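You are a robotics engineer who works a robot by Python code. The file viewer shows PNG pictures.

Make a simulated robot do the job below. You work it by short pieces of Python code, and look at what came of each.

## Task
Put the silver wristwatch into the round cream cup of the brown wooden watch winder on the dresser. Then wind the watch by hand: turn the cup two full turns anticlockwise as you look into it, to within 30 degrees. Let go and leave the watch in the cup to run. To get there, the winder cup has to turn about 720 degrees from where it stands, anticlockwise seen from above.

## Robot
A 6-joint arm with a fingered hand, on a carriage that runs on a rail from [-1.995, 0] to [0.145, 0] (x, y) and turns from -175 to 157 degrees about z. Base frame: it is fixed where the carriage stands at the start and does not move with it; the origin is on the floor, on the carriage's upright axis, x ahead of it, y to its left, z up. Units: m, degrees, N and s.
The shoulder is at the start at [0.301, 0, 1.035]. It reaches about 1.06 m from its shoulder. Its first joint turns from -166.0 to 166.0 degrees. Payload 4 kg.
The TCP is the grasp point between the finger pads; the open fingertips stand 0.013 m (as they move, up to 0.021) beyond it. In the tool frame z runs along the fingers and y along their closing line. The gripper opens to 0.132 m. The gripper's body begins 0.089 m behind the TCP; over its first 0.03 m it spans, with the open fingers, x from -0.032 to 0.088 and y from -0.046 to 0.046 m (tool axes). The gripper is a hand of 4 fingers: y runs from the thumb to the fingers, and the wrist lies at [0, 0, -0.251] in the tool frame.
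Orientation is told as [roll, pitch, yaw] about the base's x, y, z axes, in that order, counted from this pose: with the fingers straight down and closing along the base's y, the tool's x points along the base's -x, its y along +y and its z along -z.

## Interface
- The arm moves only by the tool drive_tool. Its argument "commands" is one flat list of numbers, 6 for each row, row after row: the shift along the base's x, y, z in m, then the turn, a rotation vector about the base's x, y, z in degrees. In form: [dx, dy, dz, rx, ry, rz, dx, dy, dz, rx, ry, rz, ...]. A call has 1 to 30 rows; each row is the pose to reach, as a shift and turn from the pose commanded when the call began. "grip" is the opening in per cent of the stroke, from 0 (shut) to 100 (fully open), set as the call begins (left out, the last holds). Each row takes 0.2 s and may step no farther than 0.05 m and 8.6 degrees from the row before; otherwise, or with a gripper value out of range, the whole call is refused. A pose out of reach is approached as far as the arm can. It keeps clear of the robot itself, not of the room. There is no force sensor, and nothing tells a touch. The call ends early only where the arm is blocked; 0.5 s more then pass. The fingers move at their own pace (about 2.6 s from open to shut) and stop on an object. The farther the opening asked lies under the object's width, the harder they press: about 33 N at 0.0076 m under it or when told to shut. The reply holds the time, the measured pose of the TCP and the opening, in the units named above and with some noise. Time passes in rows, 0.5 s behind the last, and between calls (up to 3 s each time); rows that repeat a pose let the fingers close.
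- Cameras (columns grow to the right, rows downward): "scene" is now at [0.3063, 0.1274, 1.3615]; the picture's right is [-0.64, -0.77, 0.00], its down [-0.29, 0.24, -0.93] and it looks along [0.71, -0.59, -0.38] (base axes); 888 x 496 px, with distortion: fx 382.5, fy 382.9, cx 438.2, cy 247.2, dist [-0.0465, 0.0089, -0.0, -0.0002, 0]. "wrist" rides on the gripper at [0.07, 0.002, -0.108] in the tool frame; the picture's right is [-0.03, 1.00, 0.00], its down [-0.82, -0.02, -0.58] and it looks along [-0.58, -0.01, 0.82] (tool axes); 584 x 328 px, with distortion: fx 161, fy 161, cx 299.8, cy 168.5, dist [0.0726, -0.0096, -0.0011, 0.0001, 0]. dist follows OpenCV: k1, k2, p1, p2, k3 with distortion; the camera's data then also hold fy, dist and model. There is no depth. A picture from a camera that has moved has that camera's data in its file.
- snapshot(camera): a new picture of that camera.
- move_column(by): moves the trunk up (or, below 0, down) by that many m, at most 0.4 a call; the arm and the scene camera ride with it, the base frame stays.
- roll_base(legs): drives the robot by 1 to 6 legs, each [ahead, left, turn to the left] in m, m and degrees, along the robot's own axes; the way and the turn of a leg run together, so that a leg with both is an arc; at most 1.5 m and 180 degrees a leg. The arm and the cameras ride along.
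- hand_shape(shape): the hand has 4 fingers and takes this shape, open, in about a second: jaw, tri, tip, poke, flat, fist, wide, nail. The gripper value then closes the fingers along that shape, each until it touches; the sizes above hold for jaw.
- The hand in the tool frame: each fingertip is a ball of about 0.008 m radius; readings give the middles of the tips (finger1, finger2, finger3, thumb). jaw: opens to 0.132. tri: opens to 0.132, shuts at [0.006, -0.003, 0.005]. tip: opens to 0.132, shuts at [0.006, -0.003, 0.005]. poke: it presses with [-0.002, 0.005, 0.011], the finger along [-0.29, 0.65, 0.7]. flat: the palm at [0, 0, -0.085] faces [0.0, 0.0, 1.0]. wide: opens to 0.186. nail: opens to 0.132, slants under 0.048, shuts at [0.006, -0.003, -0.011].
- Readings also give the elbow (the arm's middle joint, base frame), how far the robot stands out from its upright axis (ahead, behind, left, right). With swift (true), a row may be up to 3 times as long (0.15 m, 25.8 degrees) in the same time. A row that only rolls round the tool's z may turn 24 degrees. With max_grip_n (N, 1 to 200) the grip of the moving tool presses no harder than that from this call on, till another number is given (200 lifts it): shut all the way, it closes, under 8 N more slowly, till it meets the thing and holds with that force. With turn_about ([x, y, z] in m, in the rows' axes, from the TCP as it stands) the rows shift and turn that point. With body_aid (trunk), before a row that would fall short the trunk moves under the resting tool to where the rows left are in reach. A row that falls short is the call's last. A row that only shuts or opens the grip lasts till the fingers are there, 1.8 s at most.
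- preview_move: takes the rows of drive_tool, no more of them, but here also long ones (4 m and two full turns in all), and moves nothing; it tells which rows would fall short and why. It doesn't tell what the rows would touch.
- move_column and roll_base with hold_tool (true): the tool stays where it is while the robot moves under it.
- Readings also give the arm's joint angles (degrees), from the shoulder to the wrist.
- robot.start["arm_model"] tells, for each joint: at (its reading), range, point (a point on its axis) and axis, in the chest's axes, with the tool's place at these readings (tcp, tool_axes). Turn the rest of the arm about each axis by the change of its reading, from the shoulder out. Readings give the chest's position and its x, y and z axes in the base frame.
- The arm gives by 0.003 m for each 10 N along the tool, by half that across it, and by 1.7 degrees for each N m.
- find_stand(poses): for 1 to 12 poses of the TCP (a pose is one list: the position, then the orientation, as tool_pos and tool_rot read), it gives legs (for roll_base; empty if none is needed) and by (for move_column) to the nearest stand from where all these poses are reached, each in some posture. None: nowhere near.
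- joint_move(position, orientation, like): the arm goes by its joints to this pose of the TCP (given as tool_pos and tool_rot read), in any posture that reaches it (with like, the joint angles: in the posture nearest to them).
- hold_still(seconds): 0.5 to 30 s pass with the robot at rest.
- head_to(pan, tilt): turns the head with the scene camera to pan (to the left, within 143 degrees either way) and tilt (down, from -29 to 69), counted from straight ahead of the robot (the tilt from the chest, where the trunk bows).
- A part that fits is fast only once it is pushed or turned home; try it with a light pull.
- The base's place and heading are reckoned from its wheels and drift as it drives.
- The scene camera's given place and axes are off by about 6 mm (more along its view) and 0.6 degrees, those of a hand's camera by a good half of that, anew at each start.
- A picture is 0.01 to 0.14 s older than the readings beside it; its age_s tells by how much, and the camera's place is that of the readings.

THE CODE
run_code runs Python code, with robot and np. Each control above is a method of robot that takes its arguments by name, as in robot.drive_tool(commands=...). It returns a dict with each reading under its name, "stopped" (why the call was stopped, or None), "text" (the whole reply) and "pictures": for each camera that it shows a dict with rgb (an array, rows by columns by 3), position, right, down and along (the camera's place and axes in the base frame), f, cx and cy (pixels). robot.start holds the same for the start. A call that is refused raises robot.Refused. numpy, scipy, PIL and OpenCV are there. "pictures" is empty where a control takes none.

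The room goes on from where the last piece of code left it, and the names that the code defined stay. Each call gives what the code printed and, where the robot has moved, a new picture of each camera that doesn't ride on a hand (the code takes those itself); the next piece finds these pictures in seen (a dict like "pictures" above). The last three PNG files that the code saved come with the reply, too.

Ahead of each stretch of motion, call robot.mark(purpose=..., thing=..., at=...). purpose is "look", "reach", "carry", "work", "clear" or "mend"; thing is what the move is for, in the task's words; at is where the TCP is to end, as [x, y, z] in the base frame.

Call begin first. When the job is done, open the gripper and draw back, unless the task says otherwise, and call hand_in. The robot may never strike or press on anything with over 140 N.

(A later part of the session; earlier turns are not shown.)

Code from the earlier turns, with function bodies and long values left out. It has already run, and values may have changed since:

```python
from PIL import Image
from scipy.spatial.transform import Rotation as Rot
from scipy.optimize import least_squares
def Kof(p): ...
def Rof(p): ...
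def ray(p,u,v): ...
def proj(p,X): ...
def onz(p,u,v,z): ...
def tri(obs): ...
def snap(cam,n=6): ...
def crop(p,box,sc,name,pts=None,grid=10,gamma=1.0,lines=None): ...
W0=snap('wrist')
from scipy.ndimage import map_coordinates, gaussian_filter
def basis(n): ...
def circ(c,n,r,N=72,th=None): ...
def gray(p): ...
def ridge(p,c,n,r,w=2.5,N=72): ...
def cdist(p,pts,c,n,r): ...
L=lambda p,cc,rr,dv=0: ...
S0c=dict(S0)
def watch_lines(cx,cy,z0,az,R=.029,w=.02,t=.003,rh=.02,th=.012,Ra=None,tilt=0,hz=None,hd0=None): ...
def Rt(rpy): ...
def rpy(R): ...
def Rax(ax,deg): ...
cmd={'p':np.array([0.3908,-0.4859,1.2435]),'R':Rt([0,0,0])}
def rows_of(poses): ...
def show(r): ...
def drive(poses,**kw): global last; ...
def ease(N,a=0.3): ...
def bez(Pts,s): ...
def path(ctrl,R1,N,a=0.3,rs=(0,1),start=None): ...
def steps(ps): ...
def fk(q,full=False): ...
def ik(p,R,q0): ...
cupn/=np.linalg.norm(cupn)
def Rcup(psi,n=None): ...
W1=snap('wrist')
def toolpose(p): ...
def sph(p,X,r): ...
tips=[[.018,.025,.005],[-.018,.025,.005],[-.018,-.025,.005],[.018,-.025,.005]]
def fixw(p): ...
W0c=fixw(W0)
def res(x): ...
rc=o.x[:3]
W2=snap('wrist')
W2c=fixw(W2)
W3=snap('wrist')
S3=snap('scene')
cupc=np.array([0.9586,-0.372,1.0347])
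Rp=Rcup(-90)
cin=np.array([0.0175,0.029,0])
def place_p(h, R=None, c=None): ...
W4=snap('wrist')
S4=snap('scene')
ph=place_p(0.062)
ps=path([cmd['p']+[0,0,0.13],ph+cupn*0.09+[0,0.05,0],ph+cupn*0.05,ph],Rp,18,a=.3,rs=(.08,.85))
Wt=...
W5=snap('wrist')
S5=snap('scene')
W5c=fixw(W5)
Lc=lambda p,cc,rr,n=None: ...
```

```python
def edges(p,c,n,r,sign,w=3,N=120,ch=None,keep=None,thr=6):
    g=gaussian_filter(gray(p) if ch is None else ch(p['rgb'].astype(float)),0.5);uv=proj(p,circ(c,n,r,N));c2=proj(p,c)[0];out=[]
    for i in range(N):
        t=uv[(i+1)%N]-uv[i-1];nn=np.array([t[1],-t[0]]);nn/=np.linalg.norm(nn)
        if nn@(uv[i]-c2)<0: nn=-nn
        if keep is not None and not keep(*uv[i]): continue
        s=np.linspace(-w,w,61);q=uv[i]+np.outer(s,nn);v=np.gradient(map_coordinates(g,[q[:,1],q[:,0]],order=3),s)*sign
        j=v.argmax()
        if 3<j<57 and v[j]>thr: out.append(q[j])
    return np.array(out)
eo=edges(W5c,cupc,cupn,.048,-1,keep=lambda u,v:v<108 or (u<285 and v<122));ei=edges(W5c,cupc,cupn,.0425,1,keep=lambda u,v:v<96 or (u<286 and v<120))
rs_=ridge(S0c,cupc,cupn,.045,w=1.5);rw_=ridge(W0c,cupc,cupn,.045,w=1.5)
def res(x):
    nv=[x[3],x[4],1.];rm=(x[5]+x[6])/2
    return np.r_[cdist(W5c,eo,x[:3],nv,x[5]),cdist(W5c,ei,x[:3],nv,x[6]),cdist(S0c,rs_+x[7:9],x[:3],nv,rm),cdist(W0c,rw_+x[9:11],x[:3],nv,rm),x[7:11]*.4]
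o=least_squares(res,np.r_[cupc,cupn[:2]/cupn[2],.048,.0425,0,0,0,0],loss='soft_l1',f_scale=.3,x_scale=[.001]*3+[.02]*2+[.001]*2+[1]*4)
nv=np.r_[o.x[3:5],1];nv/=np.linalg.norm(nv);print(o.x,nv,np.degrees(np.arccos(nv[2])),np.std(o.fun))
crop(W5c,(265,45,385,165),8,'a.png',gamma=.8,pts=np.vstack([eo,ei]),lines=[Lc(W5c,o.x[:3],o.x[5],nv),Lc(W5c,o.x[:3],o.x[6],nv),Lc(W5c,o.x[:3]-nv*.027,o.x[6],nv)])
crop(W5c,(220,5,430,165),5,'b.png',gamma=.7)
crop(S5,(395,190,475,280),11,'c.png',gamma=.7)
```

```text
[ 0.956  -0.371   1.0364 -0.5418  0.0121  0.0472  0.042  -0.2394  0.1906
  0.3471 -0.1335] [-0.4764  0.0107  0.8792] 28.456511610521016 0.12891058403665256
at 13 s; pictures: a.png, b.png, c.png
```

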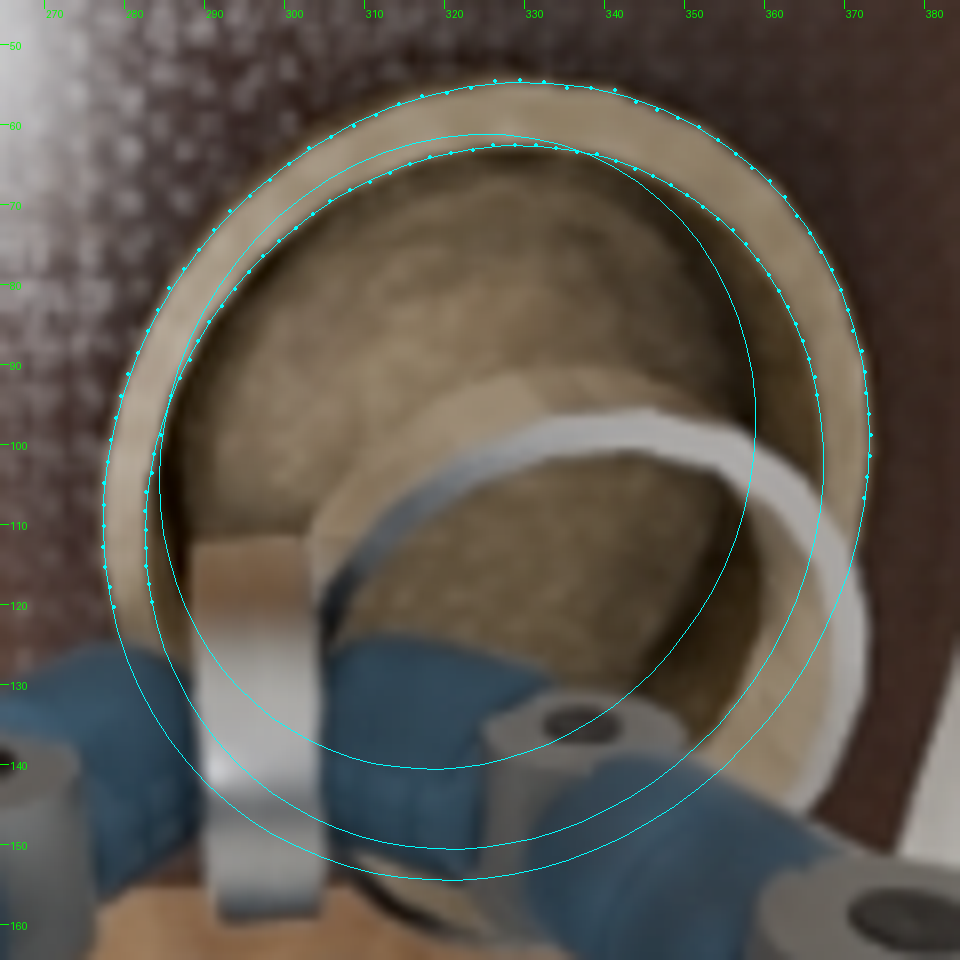

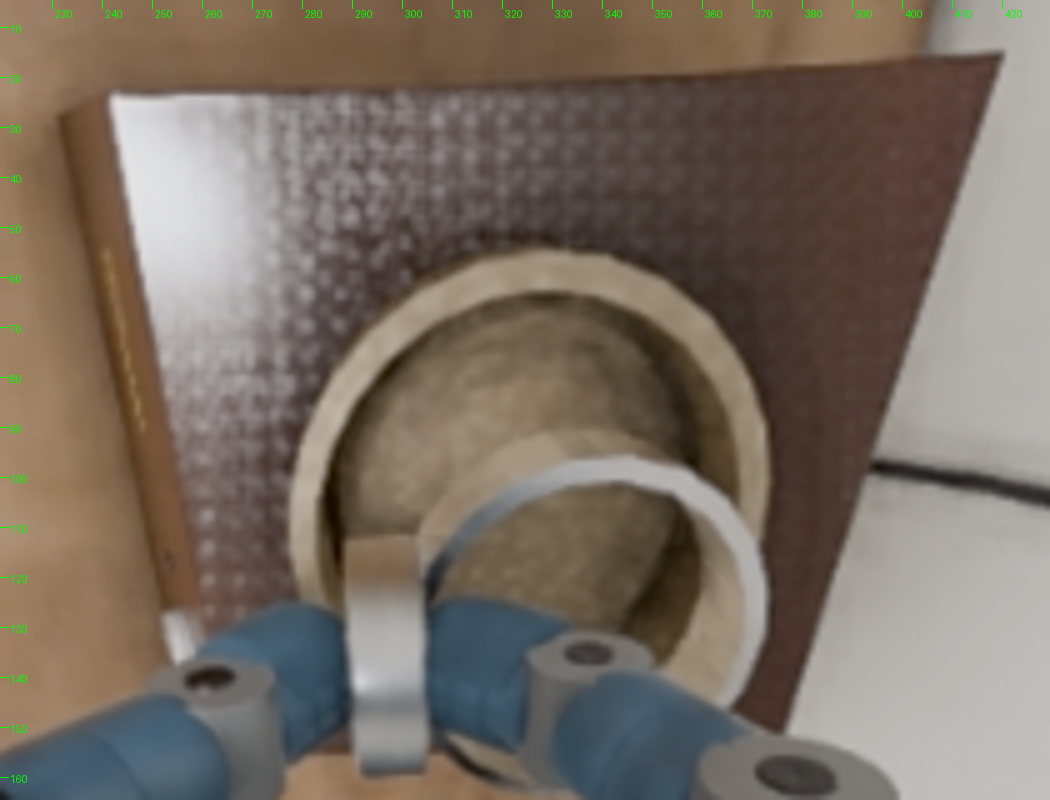

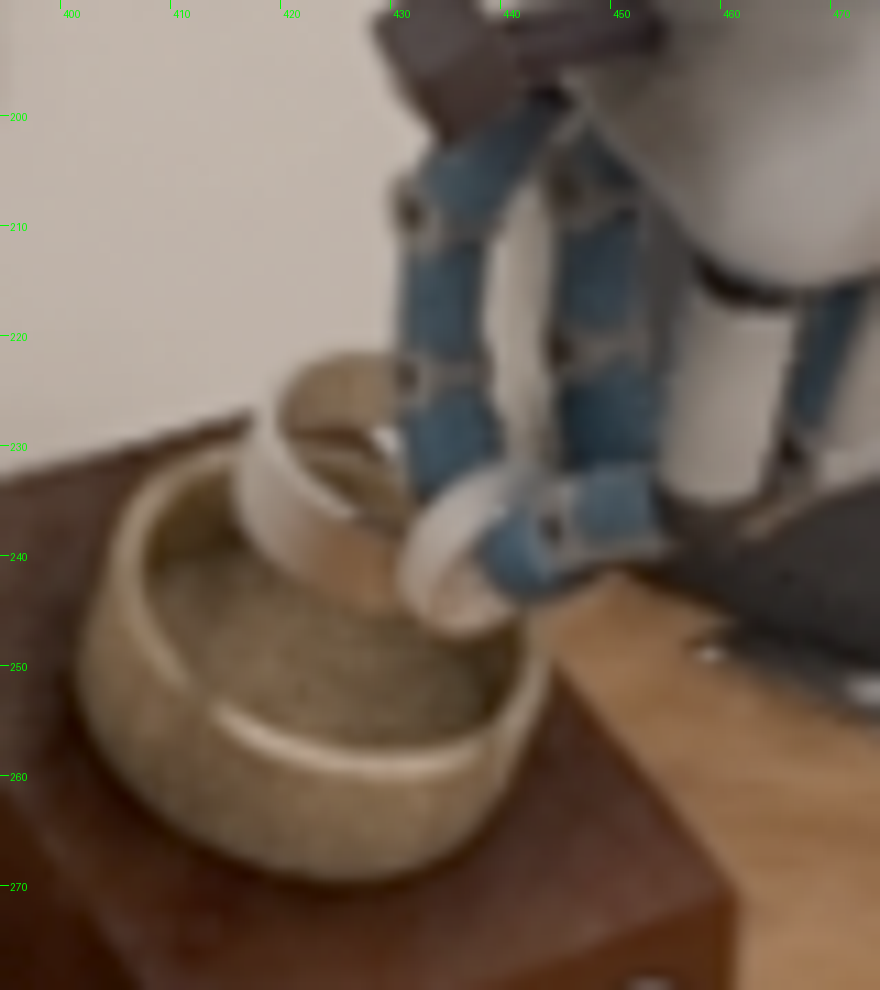

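```python
cupc=o.x[:3].copy();cupn=np.array([-0.478,0.008,0.878]);cupn/=np.linalg.norm(cupn);cfit=o.x.copy()
tp,tR=np.array(last['tool_pos']),Rt(last['tool_rot'])
c0=tp+tR@np.array([0.0174,0.033,0.018]);n0=-tR[:,2]
kp=lambda u,v:(v<110 and u>312) or (u>360 and v<143)
blue=lambda a:a[...,2]
e1=edges(W5c,c0,n0,.029,-1,ch=blue,keep=kp,w=3);e2=edges(W5c,c0,n0,.0262,1,ch=blue,keep=kp,w=3)
def res(x):
    cc=tp+tR@x[:3];nv=tR@np.array([x[3],x[4],-1]);return np.r_[cdist(W5c,e1,cc,nv,.0276+x[5]),cdist(W5c,e2,cc,nv,.0276-x[5]),x[3:5]*10]
o=least_squares(res,[.0174,.033,.018,0,0,.0015],loss='soft_l1',f_scale=.3,x_scale=[.001]*3+[.02]*2+[.001]);print(o.x,np.std(o.fun))
cc=tp+tR@o.x[:3];nv=tR@np.array([o.x[3],o.x[4],-1])
crop(W5c,(275,80,385,175),9,'a.png',gamma=.8,pts=np.vstack([e1,e2]),lines=[Lc(W5c,cc,.029,nv),Lc(W5c,cc,.0262,nv)])
def ontool(p,u,v,z):
    d=tR.T@ray(p,u,v);o_=tR.T@(p['position']-tp);return o_+d*(z-o_[2])/d[2]
for uv,z in [((288.5,112),.011),((302.5,111.5),.011),((291.5,160),.006),((304.5,159.5),.006),((289,137),-.001),((304,137),-.001)]: print(uv,ontool(W5c,*uv,z))
print('cup in tool',tR.T@(cupc-tp))
```

```text
[0.0181 0.0306 0.0116 0.0951 0.1002 0.0016] 1.3712875876423554
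(288.5, 112) [ 0.0348 -0.0049  0.011 ]
(302.5, 111.5) [0.0349 0.0052 0.011 ]
(291.5, 160) [-0.0027 -0.0046  0.006 ]
(304.5, 159.5) [-0.0025  0.0062  0.006 ]
(289, 137) [ 0.021  -0.0048 -0.001 ]
(304, 137) [ 0.0208  0.0059 -0.001 ]
cup in tool [0.0181 0.0274 0.059 ]
at 13 s; pictures: a.png
```

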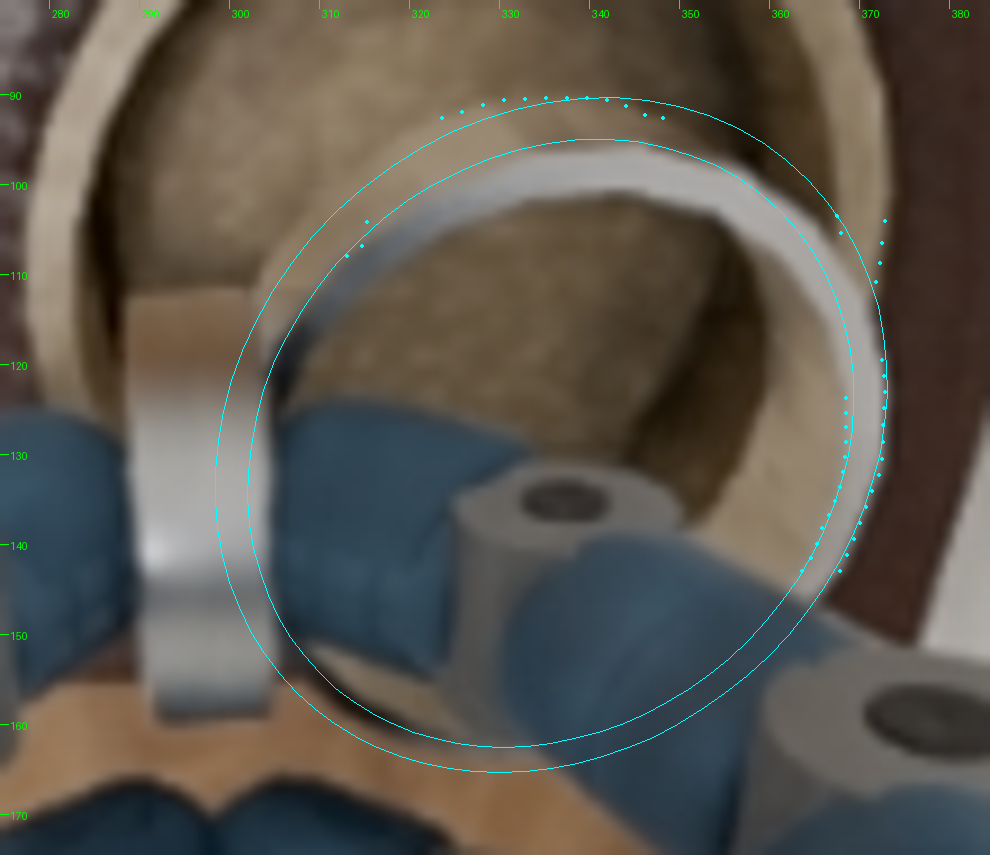

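```python
pts=np.array([(342,98.7),(330,100.3),(320,105),(310,114),(355,102),(365,110),(370.7,126),(367,140),(325,161.3)])
o=least_squares(lambda x:np.r_[cdist(W5c,pts,tp+tR@x[:3],tR@np.array([x[3],x[4],-1]),.0276),x[3:5]*10],[.0174,.033,.018,0,0],x_scale=[.001]*3+[.02]*2);print(o.x,o.fun)
for z in (.018,.020): print(np.array([ontool(W5c,*q,z) for q in pts]))
```

```text
[ 0.013   0.0325  0.0198 -0.0068 -0.0196] [-0.0643 -0.1041  0.0014  0.0105  0.179   0.1099 -0.2839  0.108   0.0374
 -0.0678 -0.1962]
[[ 0.0409  0.0338  0.018 ]
 [ 0.0401  0.0253  0.018 ]
 [ 0.0372  0.0182  0.018 ]
 [ 0.0309  0.0109  0.018 ]
 [ 0.0383  0.0435  0.018 ]
 [ 0.0324  0.0519  0.018 ]
 [ 0.0199  0.059   0.018 ]
 [ 0.0079  0.0589  0.018 ]
 [-0.0124  0.0254  0.018 ]]
[[ 0.0404  0.0343  0.02  ]
 [ 0.0397  0.0256  0.02  ]
 [ 0.0366  0.0184  0.02  ]
 [ 0.0303  0.011   0.02  ]
 [ 0.0378  0.0441  0.02  ]
 [ 0.0318  0.0527  0.02  ]
 [ 0.0191  0.0599  0.02  ]
 [ 0.0069  0.0598  0.02  ]
 [-0.0137  0.0257  0.02  ]]
at 13 s; pictures: none, as the robot has not moved
```

```python
meas=[(W0,[0.3912,-0.4859,1.2429],[0,0,0]),(W1,[0.8461,-0.1831,1.0385],[-0.1,0.2,-26.9]),(W2,[0.8434,-0.1816,0.9552],[0,.2,-24.7]),(W3,[0.8433,-0.1815,0.9554],[0,.2,-24.7]),(W4,[0.8421,-0.1815,0.986],[0,.2,-24.7]),(W5,[0.9033,-0.3888,1.0747],[29.1,-0.2,-90.2])]
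for W,a,b in meas:
    R=Rt(b);print(R.T@(W['position']-a),R.T@W['along'],R.T@W['right'])
tp2,tR2=np.array(meas[2][1]),Rt(meas[2][2])
print(tR2.T@(rc-tp2), proj(W2c,circ(rc,[0,0,1],.0276,8)))
print(proj(W5c,tp+circ(tR2.T@(rc-tp2),[0,0,1],.0276,8)@tR.T))
print(proj(W5c,tp+np.array(tips)@tR.T),proj(W2c,tp2+np.array(tips)@tR2.T))
```

```text
[ 0.0715 -0.0001 -0.1092] [-0.5783 -0.0152  0.8158] [-0.0247  0.9997  0.001 ]
[ 0.0708 -0.0002 -0.1081] [-0.5761 -0.0125  0.8173] [-0.0245  0.9998 -0.0019]
[ 0.0723  0.0007 -0.1072] [-0.5769 -0.0142  0.8168] [-0.0247  0.9997 -0.0001]
[ 0.0723  0.0007 -0.1073] [-0.5769 -0.0142  0.8167] [-0.0248  0.9997 -0.0002]
[ 0.0705  0.0003 -0.1086] [-0.5795 -0.0148  0.8149] [-0.0249  0.9997  0.0003]
[ 0.0689  0.0007 -0.1076] [-0.5778 -0.0155  0.8161] [-0.0241  0.9997  0.0019]
[0.0175 0.0341 0.0169] [[347.5426 160.5206]
 [367.6346 144.5304]
 [372.9152 119.4584]
 [355.7734 100.1186]
 [325.956  102.5394]
 [306.1478 124.2475]
 [307.1102 148.2137]
 [324.0352 161.8026]]
[[343.5813  92.4167]
 [369.3502 103.5897]
 [373.8422 129.2871]
 [358.5902 151.196 ]
 [334.9567 159.5688]
 [313.6392 152.2654]
 [304.3213 131.3996]
 [315.1368 105.6912]]
[[329.4749 136.4406]
 [326.0158 174.6731]
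 [269.2848 175.6949]
 [262.7684 137.8497]] [[328.8523 141.0435]
 [325.5793 178.129 ]
 [269.517  179.2193]
 [263.1432 142.4985]]
at 13 s; pictures: none, as the robot has not moved
```

```python
CamT=np.array([0.0705,0.0039,-0.108])
CamR=np.mean([Rof(W)@Rt(b) for W,a,b in meas],0);U,_,Vt=np.linalg.svd(CamR);CamR=U@Vt
def wcam(p,tp,tR):
    q=dict(p);q['position']=tp+tR@CamT;M=CamR@tR.T;q['right'],q['down'],q['along']=M;return q
p5,R5=cmd['p'].copy(),cmd['R'].copy()
pl=p5+R5@np.array([0.005,-0.0005,0.043])
ps=path([p5+R5@np.array([0.005,-0.0005,0.010]),p5+R5@np.array([0.005,-0.0005,0.02]),pl],R5,8,a=.4)
robot.mark(purpose='carry',thing='silver wristwatch',at=pl.tolist())
r=drive(ps)
W6=snap('wrist');S6=snap('scene');p6,R6=cmd['p'].copy(),cmd['R'].copy()
crop(W6,(245,70,405,200),7,'a.png',gamma=.7)
crop(S6,(390,200,470,285),11,'c.png',gamma=.7)
```

```text
{'time_s': 15.2, 'stopped': None, 'tool_pos': [0.9232, -0.3843, 1.0379], 'tool_rot': [29.1, -0.2, -90.2], 'grip_width': 0.0056, 'joint angles': [37.5, 33.7, 0.0, 79.2, 23.9, 45.8, -50.9], 'fingertips': [[0.0182, 0.0092, 0.0049], [-0.0186, 0.0048, 0.0043], [-0.0182, -0.0048, 0.0044], [0.0177, -0.0102, 0.004]], 'chest position': [0.3004, 0.0002, 1.0353]}
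meas-cmd [-0.0004  0.0001  0.0008] [ 0.0861 -0.1513 -0.1254]
at 15 s; pictures: scene, a.png, c.png
```

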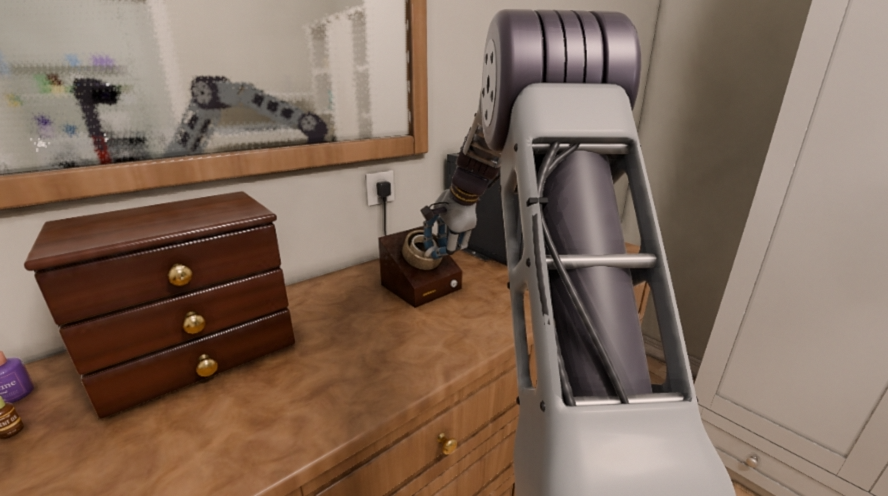

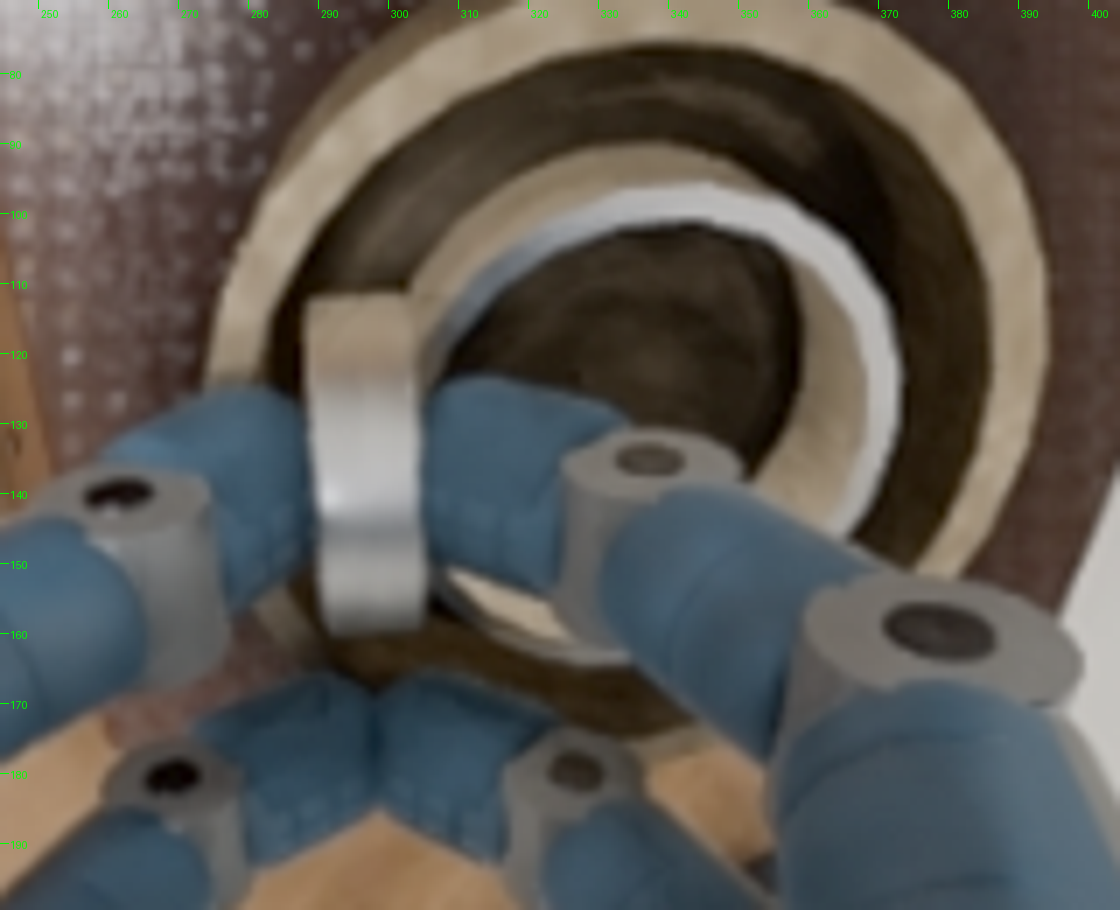

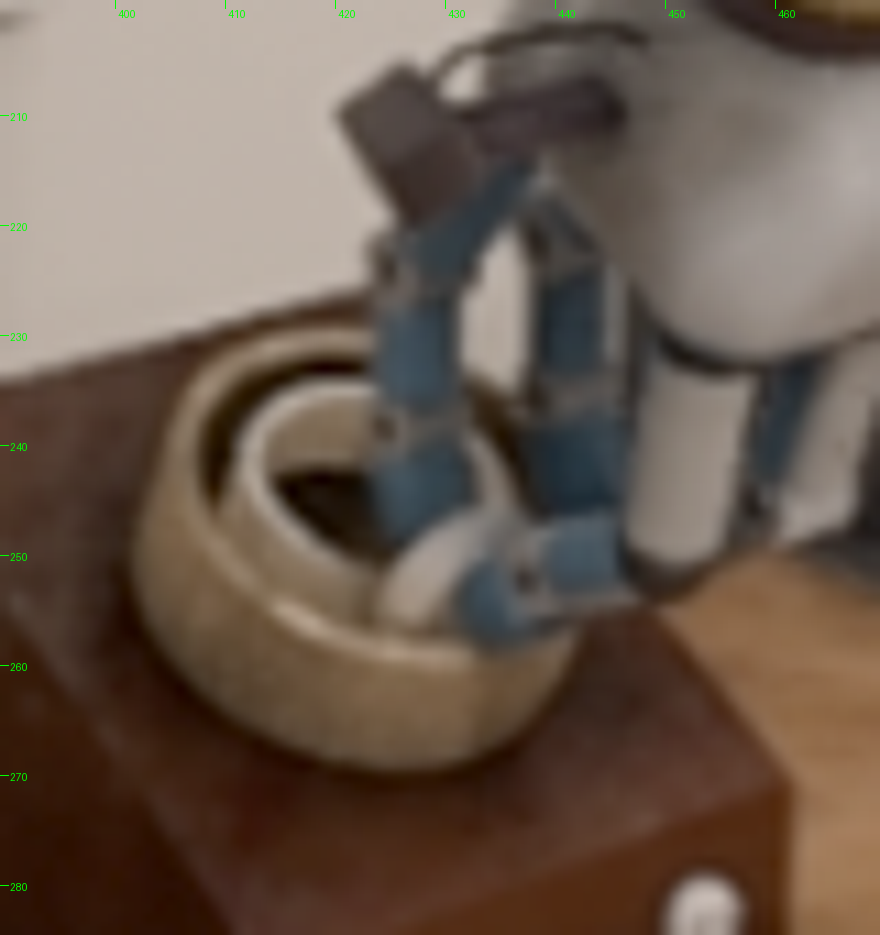

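```python
W5f=wcam(W5,(p5+np.array([0.9033,-0.3888,1.0747]))/2,R5);W6f=wcam(W6,(p6+np.array(last['tool_pos']))/2,R6)
yel=lambda a:a[...,1]
kp6=lambda u,v:v<120 or (u>370 and v<148)
eo6=edges(W6f,cupc,cupn,.0472,-1,keep=lambda u,v:kp6(u,v) and not(282<u<345 and v<100),w=3.5,ch=yel);ei6=edges(W6f,cupc,cupn,.042,1,keep=kp6,w=3.5,ch=yel)
def res(x):
    nv=[x[3],x[4],1.];rm=(x[5]+x[6])/2
    return np.r_[cdist(W5f,eo,x[:3],nv,x[5]),cdist(W5f,ei,x[:3],nv,x[6]),cdist(W6f,eo6,x[:3],nv,x[5]),cdist(W6f,ei6,x[:3],nv,x[6]),cdist(S0c,rs_+x[7:9],x[:3],nv,rm),cdist(W0c,rw_+x[9:11],x[:3],nv,rm),x[7:11]*.4]
o=least_squares(res,cfit,loss='soft_l1',f_scale=.3,x_scale=[.001]*3+[.02]*2+[.001]*2+[1]*4)
nv=np.r_[o.x[3:5],1];nv/=np.linalg.norm(nv);print(o.x,nv,np.degrees(np.arccos(nv[2])),np.std(o.fun))
print('cup in tool',R6.T@(o.x[:3]-p6),R6.T@nv)
crop(W6f,(255,55,405,195),7,'a.png',gamma=.7,pts=np.vstack([eo6,ei6]),lines=[Lc(W6f,o.x[:3],o.x[5],nv),Lc(W6f,o.x[:3],o.x[6],nv),Lc(W6f,o.x[:3]-nv*.028,o.x[6],nv)])
```

```text
[ 0.9545 -0.3691  1.0385 -0.5437  0.0127  0.0468  0.0417 -0.5132 -0.2712
  0.9962  0.2415] [-0.4776  0.0111  0.8785] 28.540133133057285 0.26617467453204224
cup in tool [0.0154 0.0278 0.0137] [ 0.0061  0.0073 -1.    ]
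at 15 s; pictures: a.png
```

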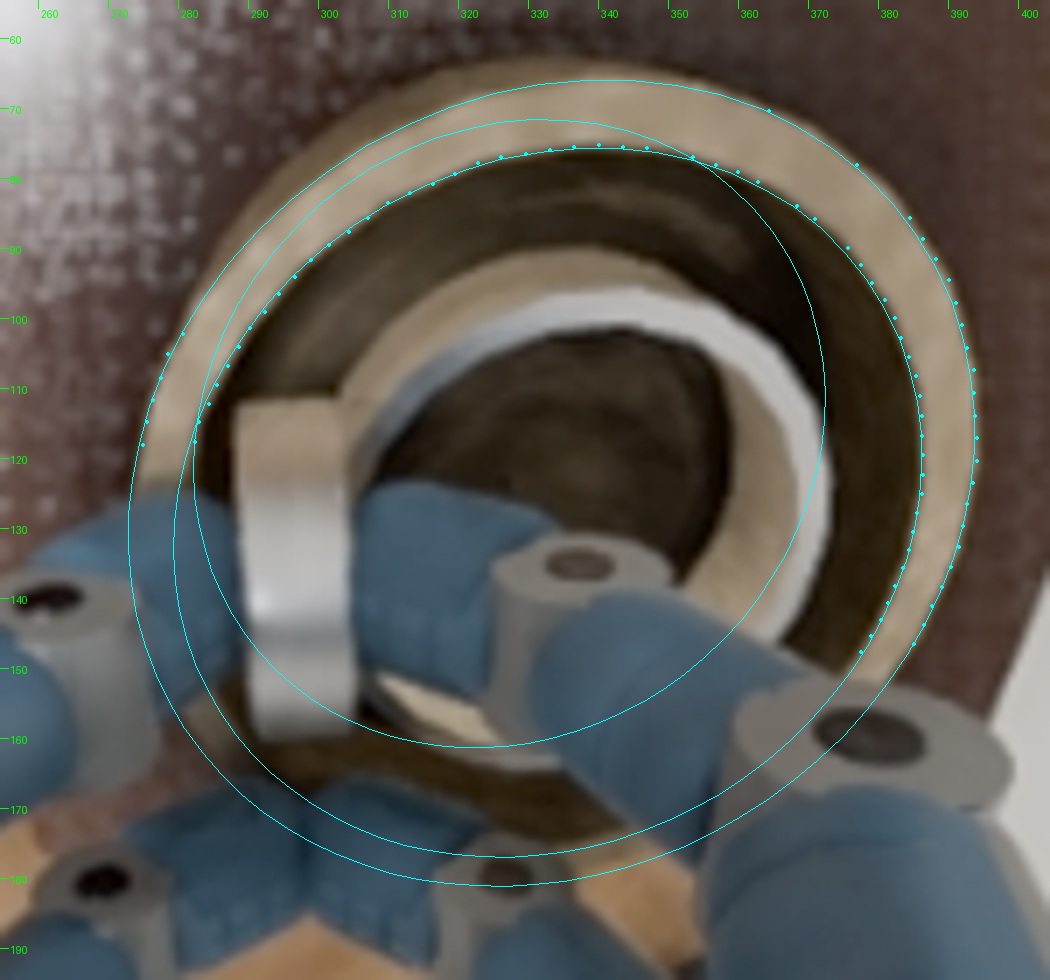

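```python
cfit=o.x.copy();cupc=o.x[:3].copy()
r=drive([(cmd['p'],cmd['R'])],grip=22)
W7=snap('wrist');S7=snap('scene')
crop(W7,(245,55,405,195),7,'a.png',gamma=.7)
crop(S7,(390,200,470,285),11,'c.png',gamma=.7)
```

```text
{'time_s': 16.7, 'stopped': None, 'tool_pos': [0.9232, -0.3843, 1.0381], 'tool_rot': [29.2, -0.3, -90.2], 'grip_width': 0.031, 'joint angles': [37.5, 33.6, 0.0, 79.2, 24.0, 45.8, -51.0], 'fingertips': [[0.0178, 0.0216, 0.005], [-0.0183, 0.0219, 0.0053], [-0.0179, -0.0222, 0.0044], [0.0177, -0.0235, 0.0053]], 'chest position': [0.3004, 0.0002, 1.0353]}
meas-cmd [-0.0004  0.0001  0.001 ] [-0.0141 -0.2511 -0.1248]
at 17 s; pictures: scene, a.png, c.png
```

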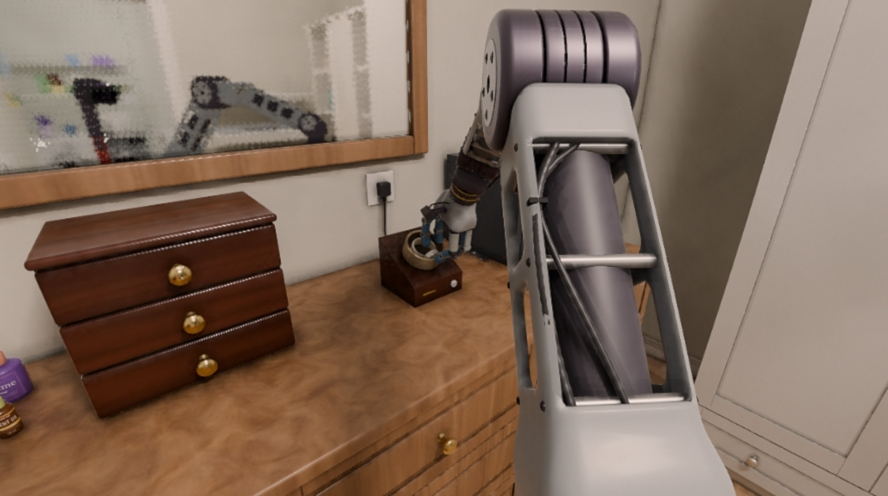

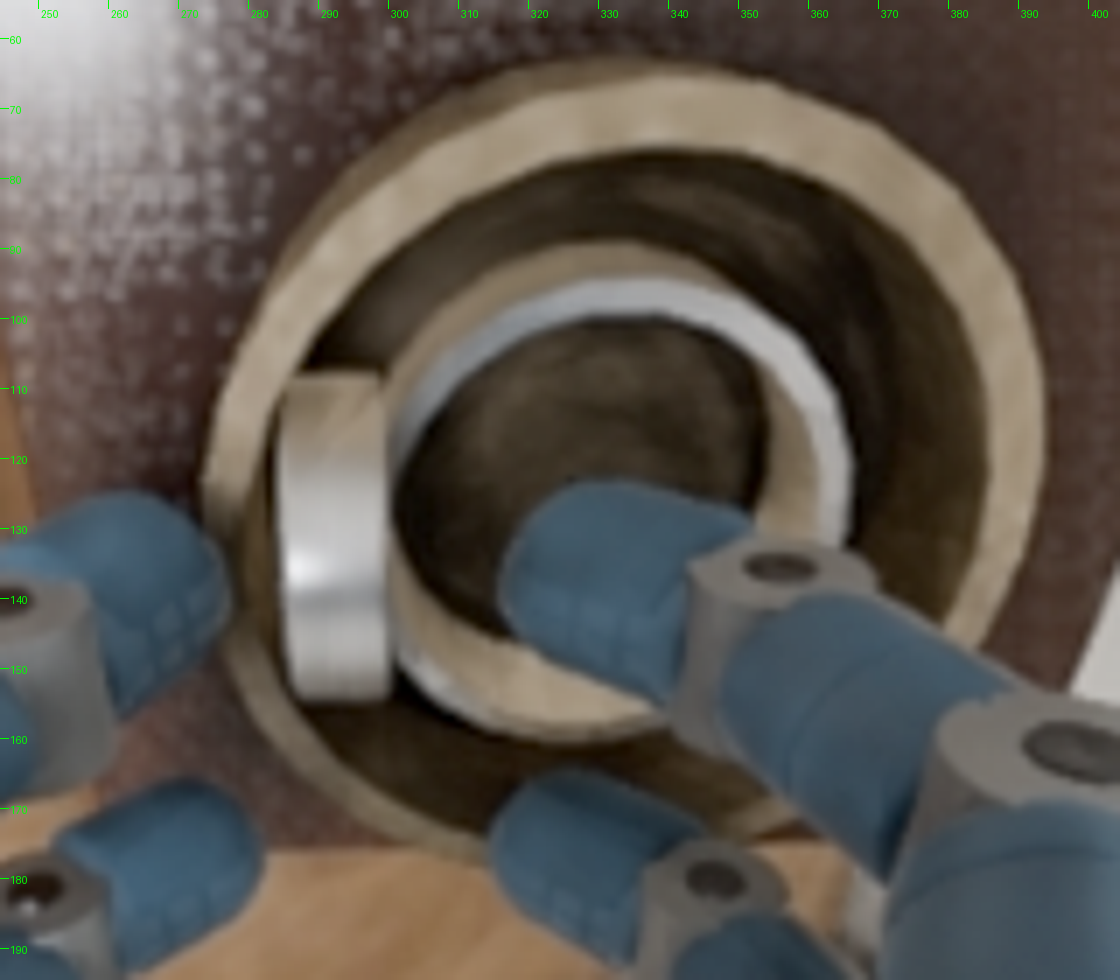

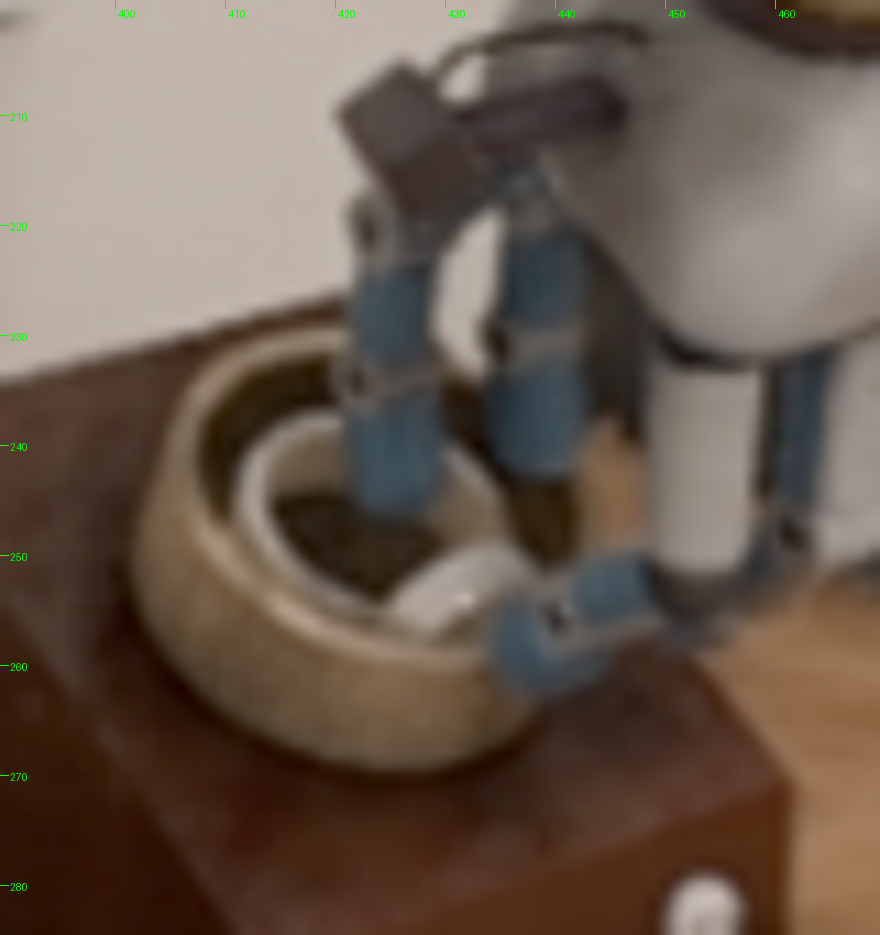

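```python
cupn=np.array([-0.480,0.008,0.877]);cupn/=np.linalg.norm(cupn)
cupc=np.array([0.955,-0.3695,1.038])
ph=cupc+cupn*0.032
tr=path([cmd['p']+cupn*0.022,ph+cupn*0.002,ph],Rcup(-90),7,a=.35)
ang=[0,-1,-4,-9,-16,-24,-32,-46,-64,-84,-104,-122,-136,-145,-150]
ps=[]
for i,a_ in enumerate(ang):
    p_,R_=tr[min(i,6)];ps.append((p_,Rax(cupn,a_)@R_))
print(robot.preview_move(commands=rows_of(ps))['text'])
robot.mark(purpose='reach',thing='winder cup',at=(cupc-cupn*0.009).tolist())
r=drive(ps,grip=88)
W8=snap('wrist');S8=snap('scene');p8,R8=cmd['p'].copy(),cmd['R'].copy();m8=np.array(last['tool_pos'])
W8f=wcam(W8,(p8+m8)/2,R8)
crop(W8f,(205,60,395,200),6,'a.png',gamma=.7,lines=[Lc(W8f,cupc,.0468),Lc(W8f,cupc,.0417)])
crop(S8,(390,190,480,285),10,'c.png',gamma=.7)
```

```text
every row is in reach
fingertips at the last pose, as now bent (base frame): [[0.933, -0.396, 1.057], [0.917, -0.365, 1.048], [0.951, -0.343, 1.067], [0.967, -0.373, 1.076]]
{'time_s': 20.2, 'stopped': None, 'tool_pos': [0.9388, -0.368, 1.0667], 'tool_rot': [-25.2, 14.3, 116.7], 'grip_width': 0.1153, 'joint angles': [35.3, 33.2, 0.0, 75.3, 21.0, 49.2, 104.2], 'fingertips': [[0.0182, 0.0651, 0.0046], [-0.0179, 0.0658, 0.0051], [-0.0187, -0.0665, 0.0055], [0.018, -0.0668, 0.0057]], 'chest position': [0.3003, 0.0002, 1.0353]}
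meas-cmd [-0.0008  0.0012  0.0006] [ 0.0221 -0.0465 -0.0819]
at 20 s; pictures: scene, a.png, c.png
```

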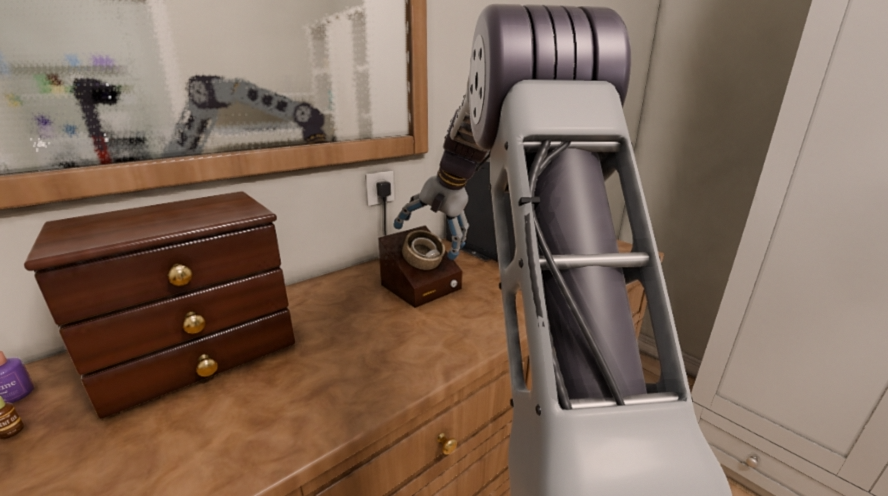

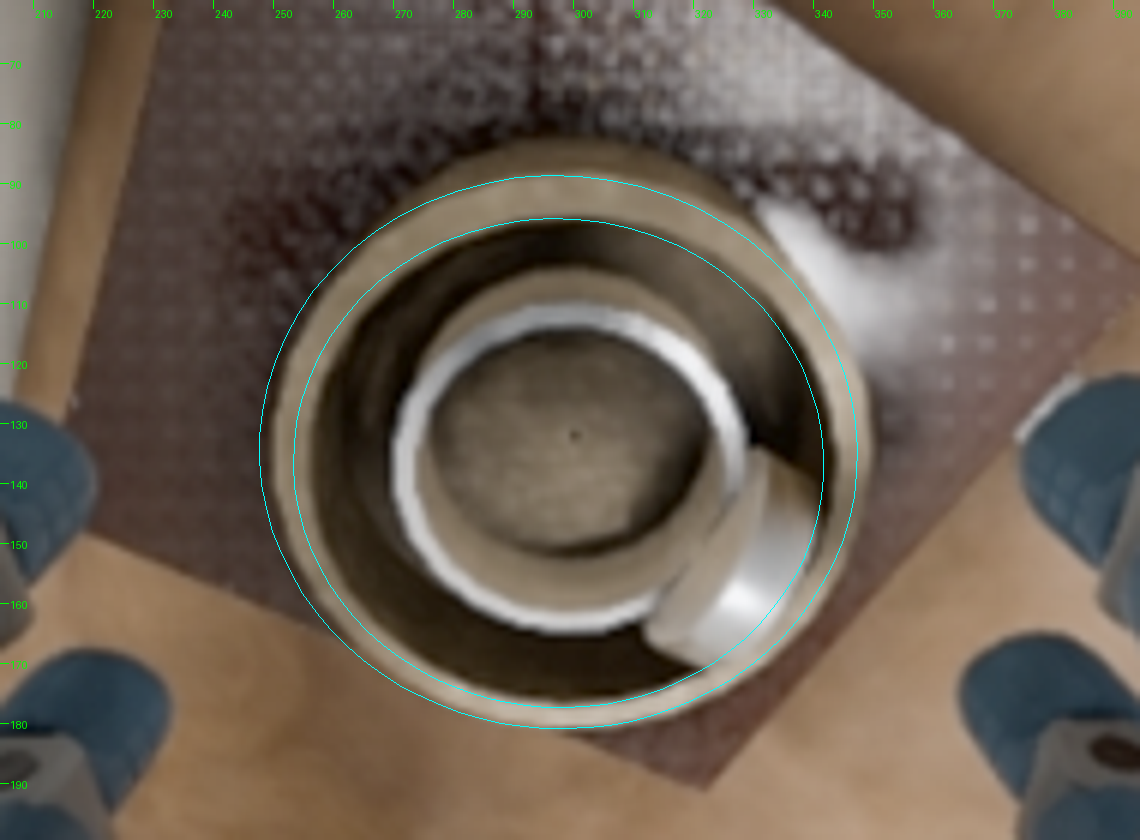

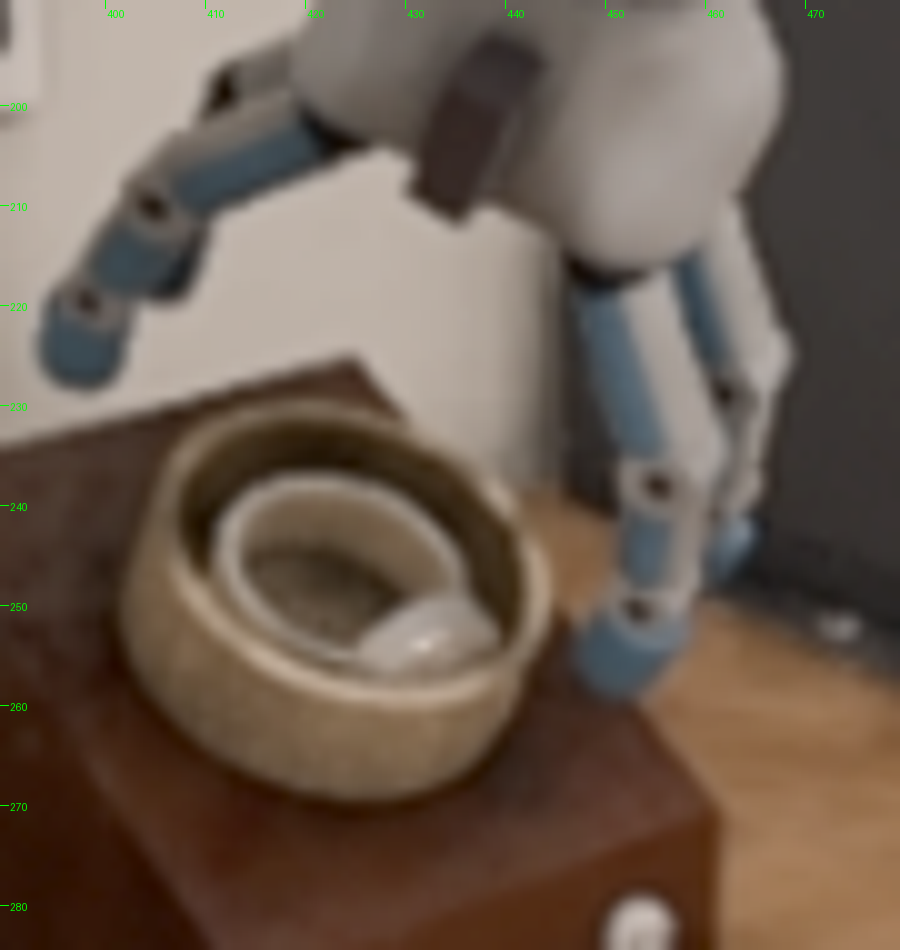

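```python
cg=cupc+R8@np.array([0,.0022,0])
eo8=edges(W8f,cg,cupn,.0468,-1,keep=lambda u,v:(u<290 and v>105) or (u>335 and v>125) or v>170,w=2,ch=yel);ei8=edges(W8f,cg,cupn,.0417,1,keep=lambda u,v:not(u>315 and v>135),w=2.5,ch=yel)
views=[(W5,(p5+np.array([0.9033,-0.3888,1.0747]))/2,R5,eo,ei),(W6,(p6+np.array([0.9232,-0.3843,1.0379]))/2,R6,eo6,ei6),(W8,(p8+m8)/2,R8,eo8,ei8)]
CamT0=CamT.copy();CamR0=CamR.copy()
def wc2(p,tp,tR,dT,dR):
    q=dict(p);q['position']=tp+tR@(CamT0+dT);M=CamR0@Rot.from_rotvec(dR).as_matrix()@tR.T;q['right'],q['down'],q['along']=M;return q
def res(x):
    nv=[x[3],x[4],1.];rm=(x[5]+x[6])/2;out=[]
    for k,(W,tp_,tR_,a,b) in enumerate(views):
        dp=x[17+3*k:20+3*k];q=wc2(W,tp_+dp,tR_,x[11:14],x[14:17])
        out+=[cdist(q,a,x[:3],nv,x[5]),cdist(q,b,x[:3],nv,x[6]),dp/.0006*.5]
    return np.concatenate(out+[cdist(S0c,rs_+x[7:9],x[:3],nv,rm),cdist(W0c,rw_+x[9:11],x[:3],nv,rm),x[7:11]*.4,x[11:14]/.0015*.5,x[14:17]/.004*.5])
o=least_squares(res,np.r_[cfit,np.zeros(15)],loss='soft_l1',f_scale=.4,x_scale=[.001]*3+[.02]*2+[.001]*2+[1]*4+[.001]*3+[.005]*3+[.001]*9)
nv=np.r_[o.x[3:5],1];nv/=np.linalg.norm(nv);print(o.x,nv,np.degrees(np.arccos(nv[2])),np.std(o.fun))
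q8=wc2(W8,views[2][1]+o.x[23:26],R8,o.x[11:14],o.x[14:17])
print('cup in tool(true) at 8',R8.T@(o.x[:3]-views[2][1]-o.x[23:26]),'vs cmd',R8.T@(o.x[:3]-p8), 'world', o.x[:3]-cupc)
crop(q8,(235,70,365,195),8,'a.png',gamma=.7,pts=np.vstack([eo8,ei8]),lines=[Lc(q8,o.x[:3],o.x[5],nv),Lc(q8,o.x[:3],o.x[6],nv),Lc(q8,o.x[:3]-nv*.028,.001,nv)])
def onplane(p,u,v,c,n):
    d=ray(p,u,v);o_=np.array(p['position']);return o_+d*((c-o_)@n)/(d@n)
a_,b_,_=basis(nv)
for q,uv in [(q8,(300.2,132)),(S0c,(421.9,252.3))]:
    d=onplane(q,*uv,o.x[:3]-nv*.028,nv)-o.x[:3];print('dot',d@a_,d@b_)
fit8=o.x.copy()
```

```text
[ 0.9548 -0.3695  1.036  -0.5442  0.0041  0.0472  0.0419 -0.4229  0.6507
  0.7463 -0.4099 -0.0002 -0.0011  0.0003  0.0001 -0.0002 -0.0005  0.0002
  0.0001  0.0001 -0.0001 -0.0001 -0.0007 -0.0001  0.      0.0003] [-0.478   0.0036  0.8783] 28.557737114770706 0.14556367704471715
cup in tool(true) at 8 [0.0001 0.0012 0.0344] vs cmd [-0.0005  0.001   0.0337] world [-0.0002 -0.     -0.002 ]
dot -0.0004247792555306735 0.00010129660506686732
dot 0.0016028128517766762 -0.002719102320454452
at 20 s; pictures: a.png
```

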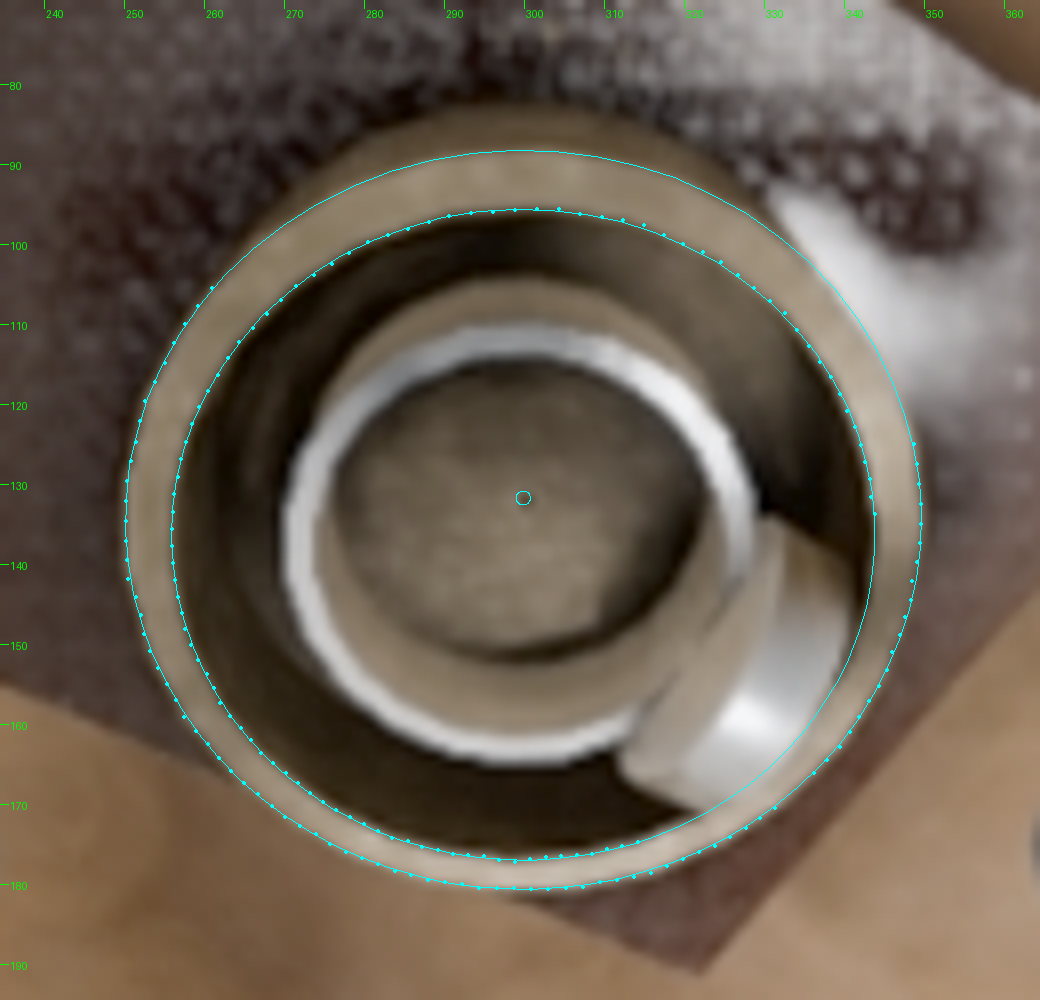

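```python
cupc=fit8[:3]+R8@np.array([0,0.0003,0]);cupn=np.array([-0.4785,0.005,0.878]);cupn/=np.linalg.norm(cupn)
pw=cupc-cupn*0.009
robot.mark(purpose='reach',thing='winder cup',at=pw.tolist())
r=drive(path([cupc+cupn*0.02,pw],Rcup(-240),6,a=.4))
W9=snap('wrist');S9=snap('scene')
crop(W9,(205,75,395,235),6,'a.png',gamma=.7)
crop(S9,(380,200,480,310),9,'c.png',gamma=.7)
```

```text
{'time_s': 21.7, 'stopped': None, 'tool_pos': [0.9584, -0.37, 1.0282], 'tool_rot': [-25.1, 14.3, 116.8], 'grip_width': 0.1153, 'joint angles': [34.4, 37.0, 0.0, 74.6, 21.6, 46.0, 103.6], 'fingertips': [[0.0182, 0.0651, 0.0046], [-0.0179, 0.0658, 0.0051], [-0.0187, -0.0665, 0.0055], [0.018, -0.0668, 0.0057]], 'chest position': [0.3003, 0.0002, 1.0353]}
meas-cmd [-0.0005 -0.0003  0.0002] [-0.1937 -0.0626 -0.0501]
at 22 s; pictures: scene, a.png, c.png
```

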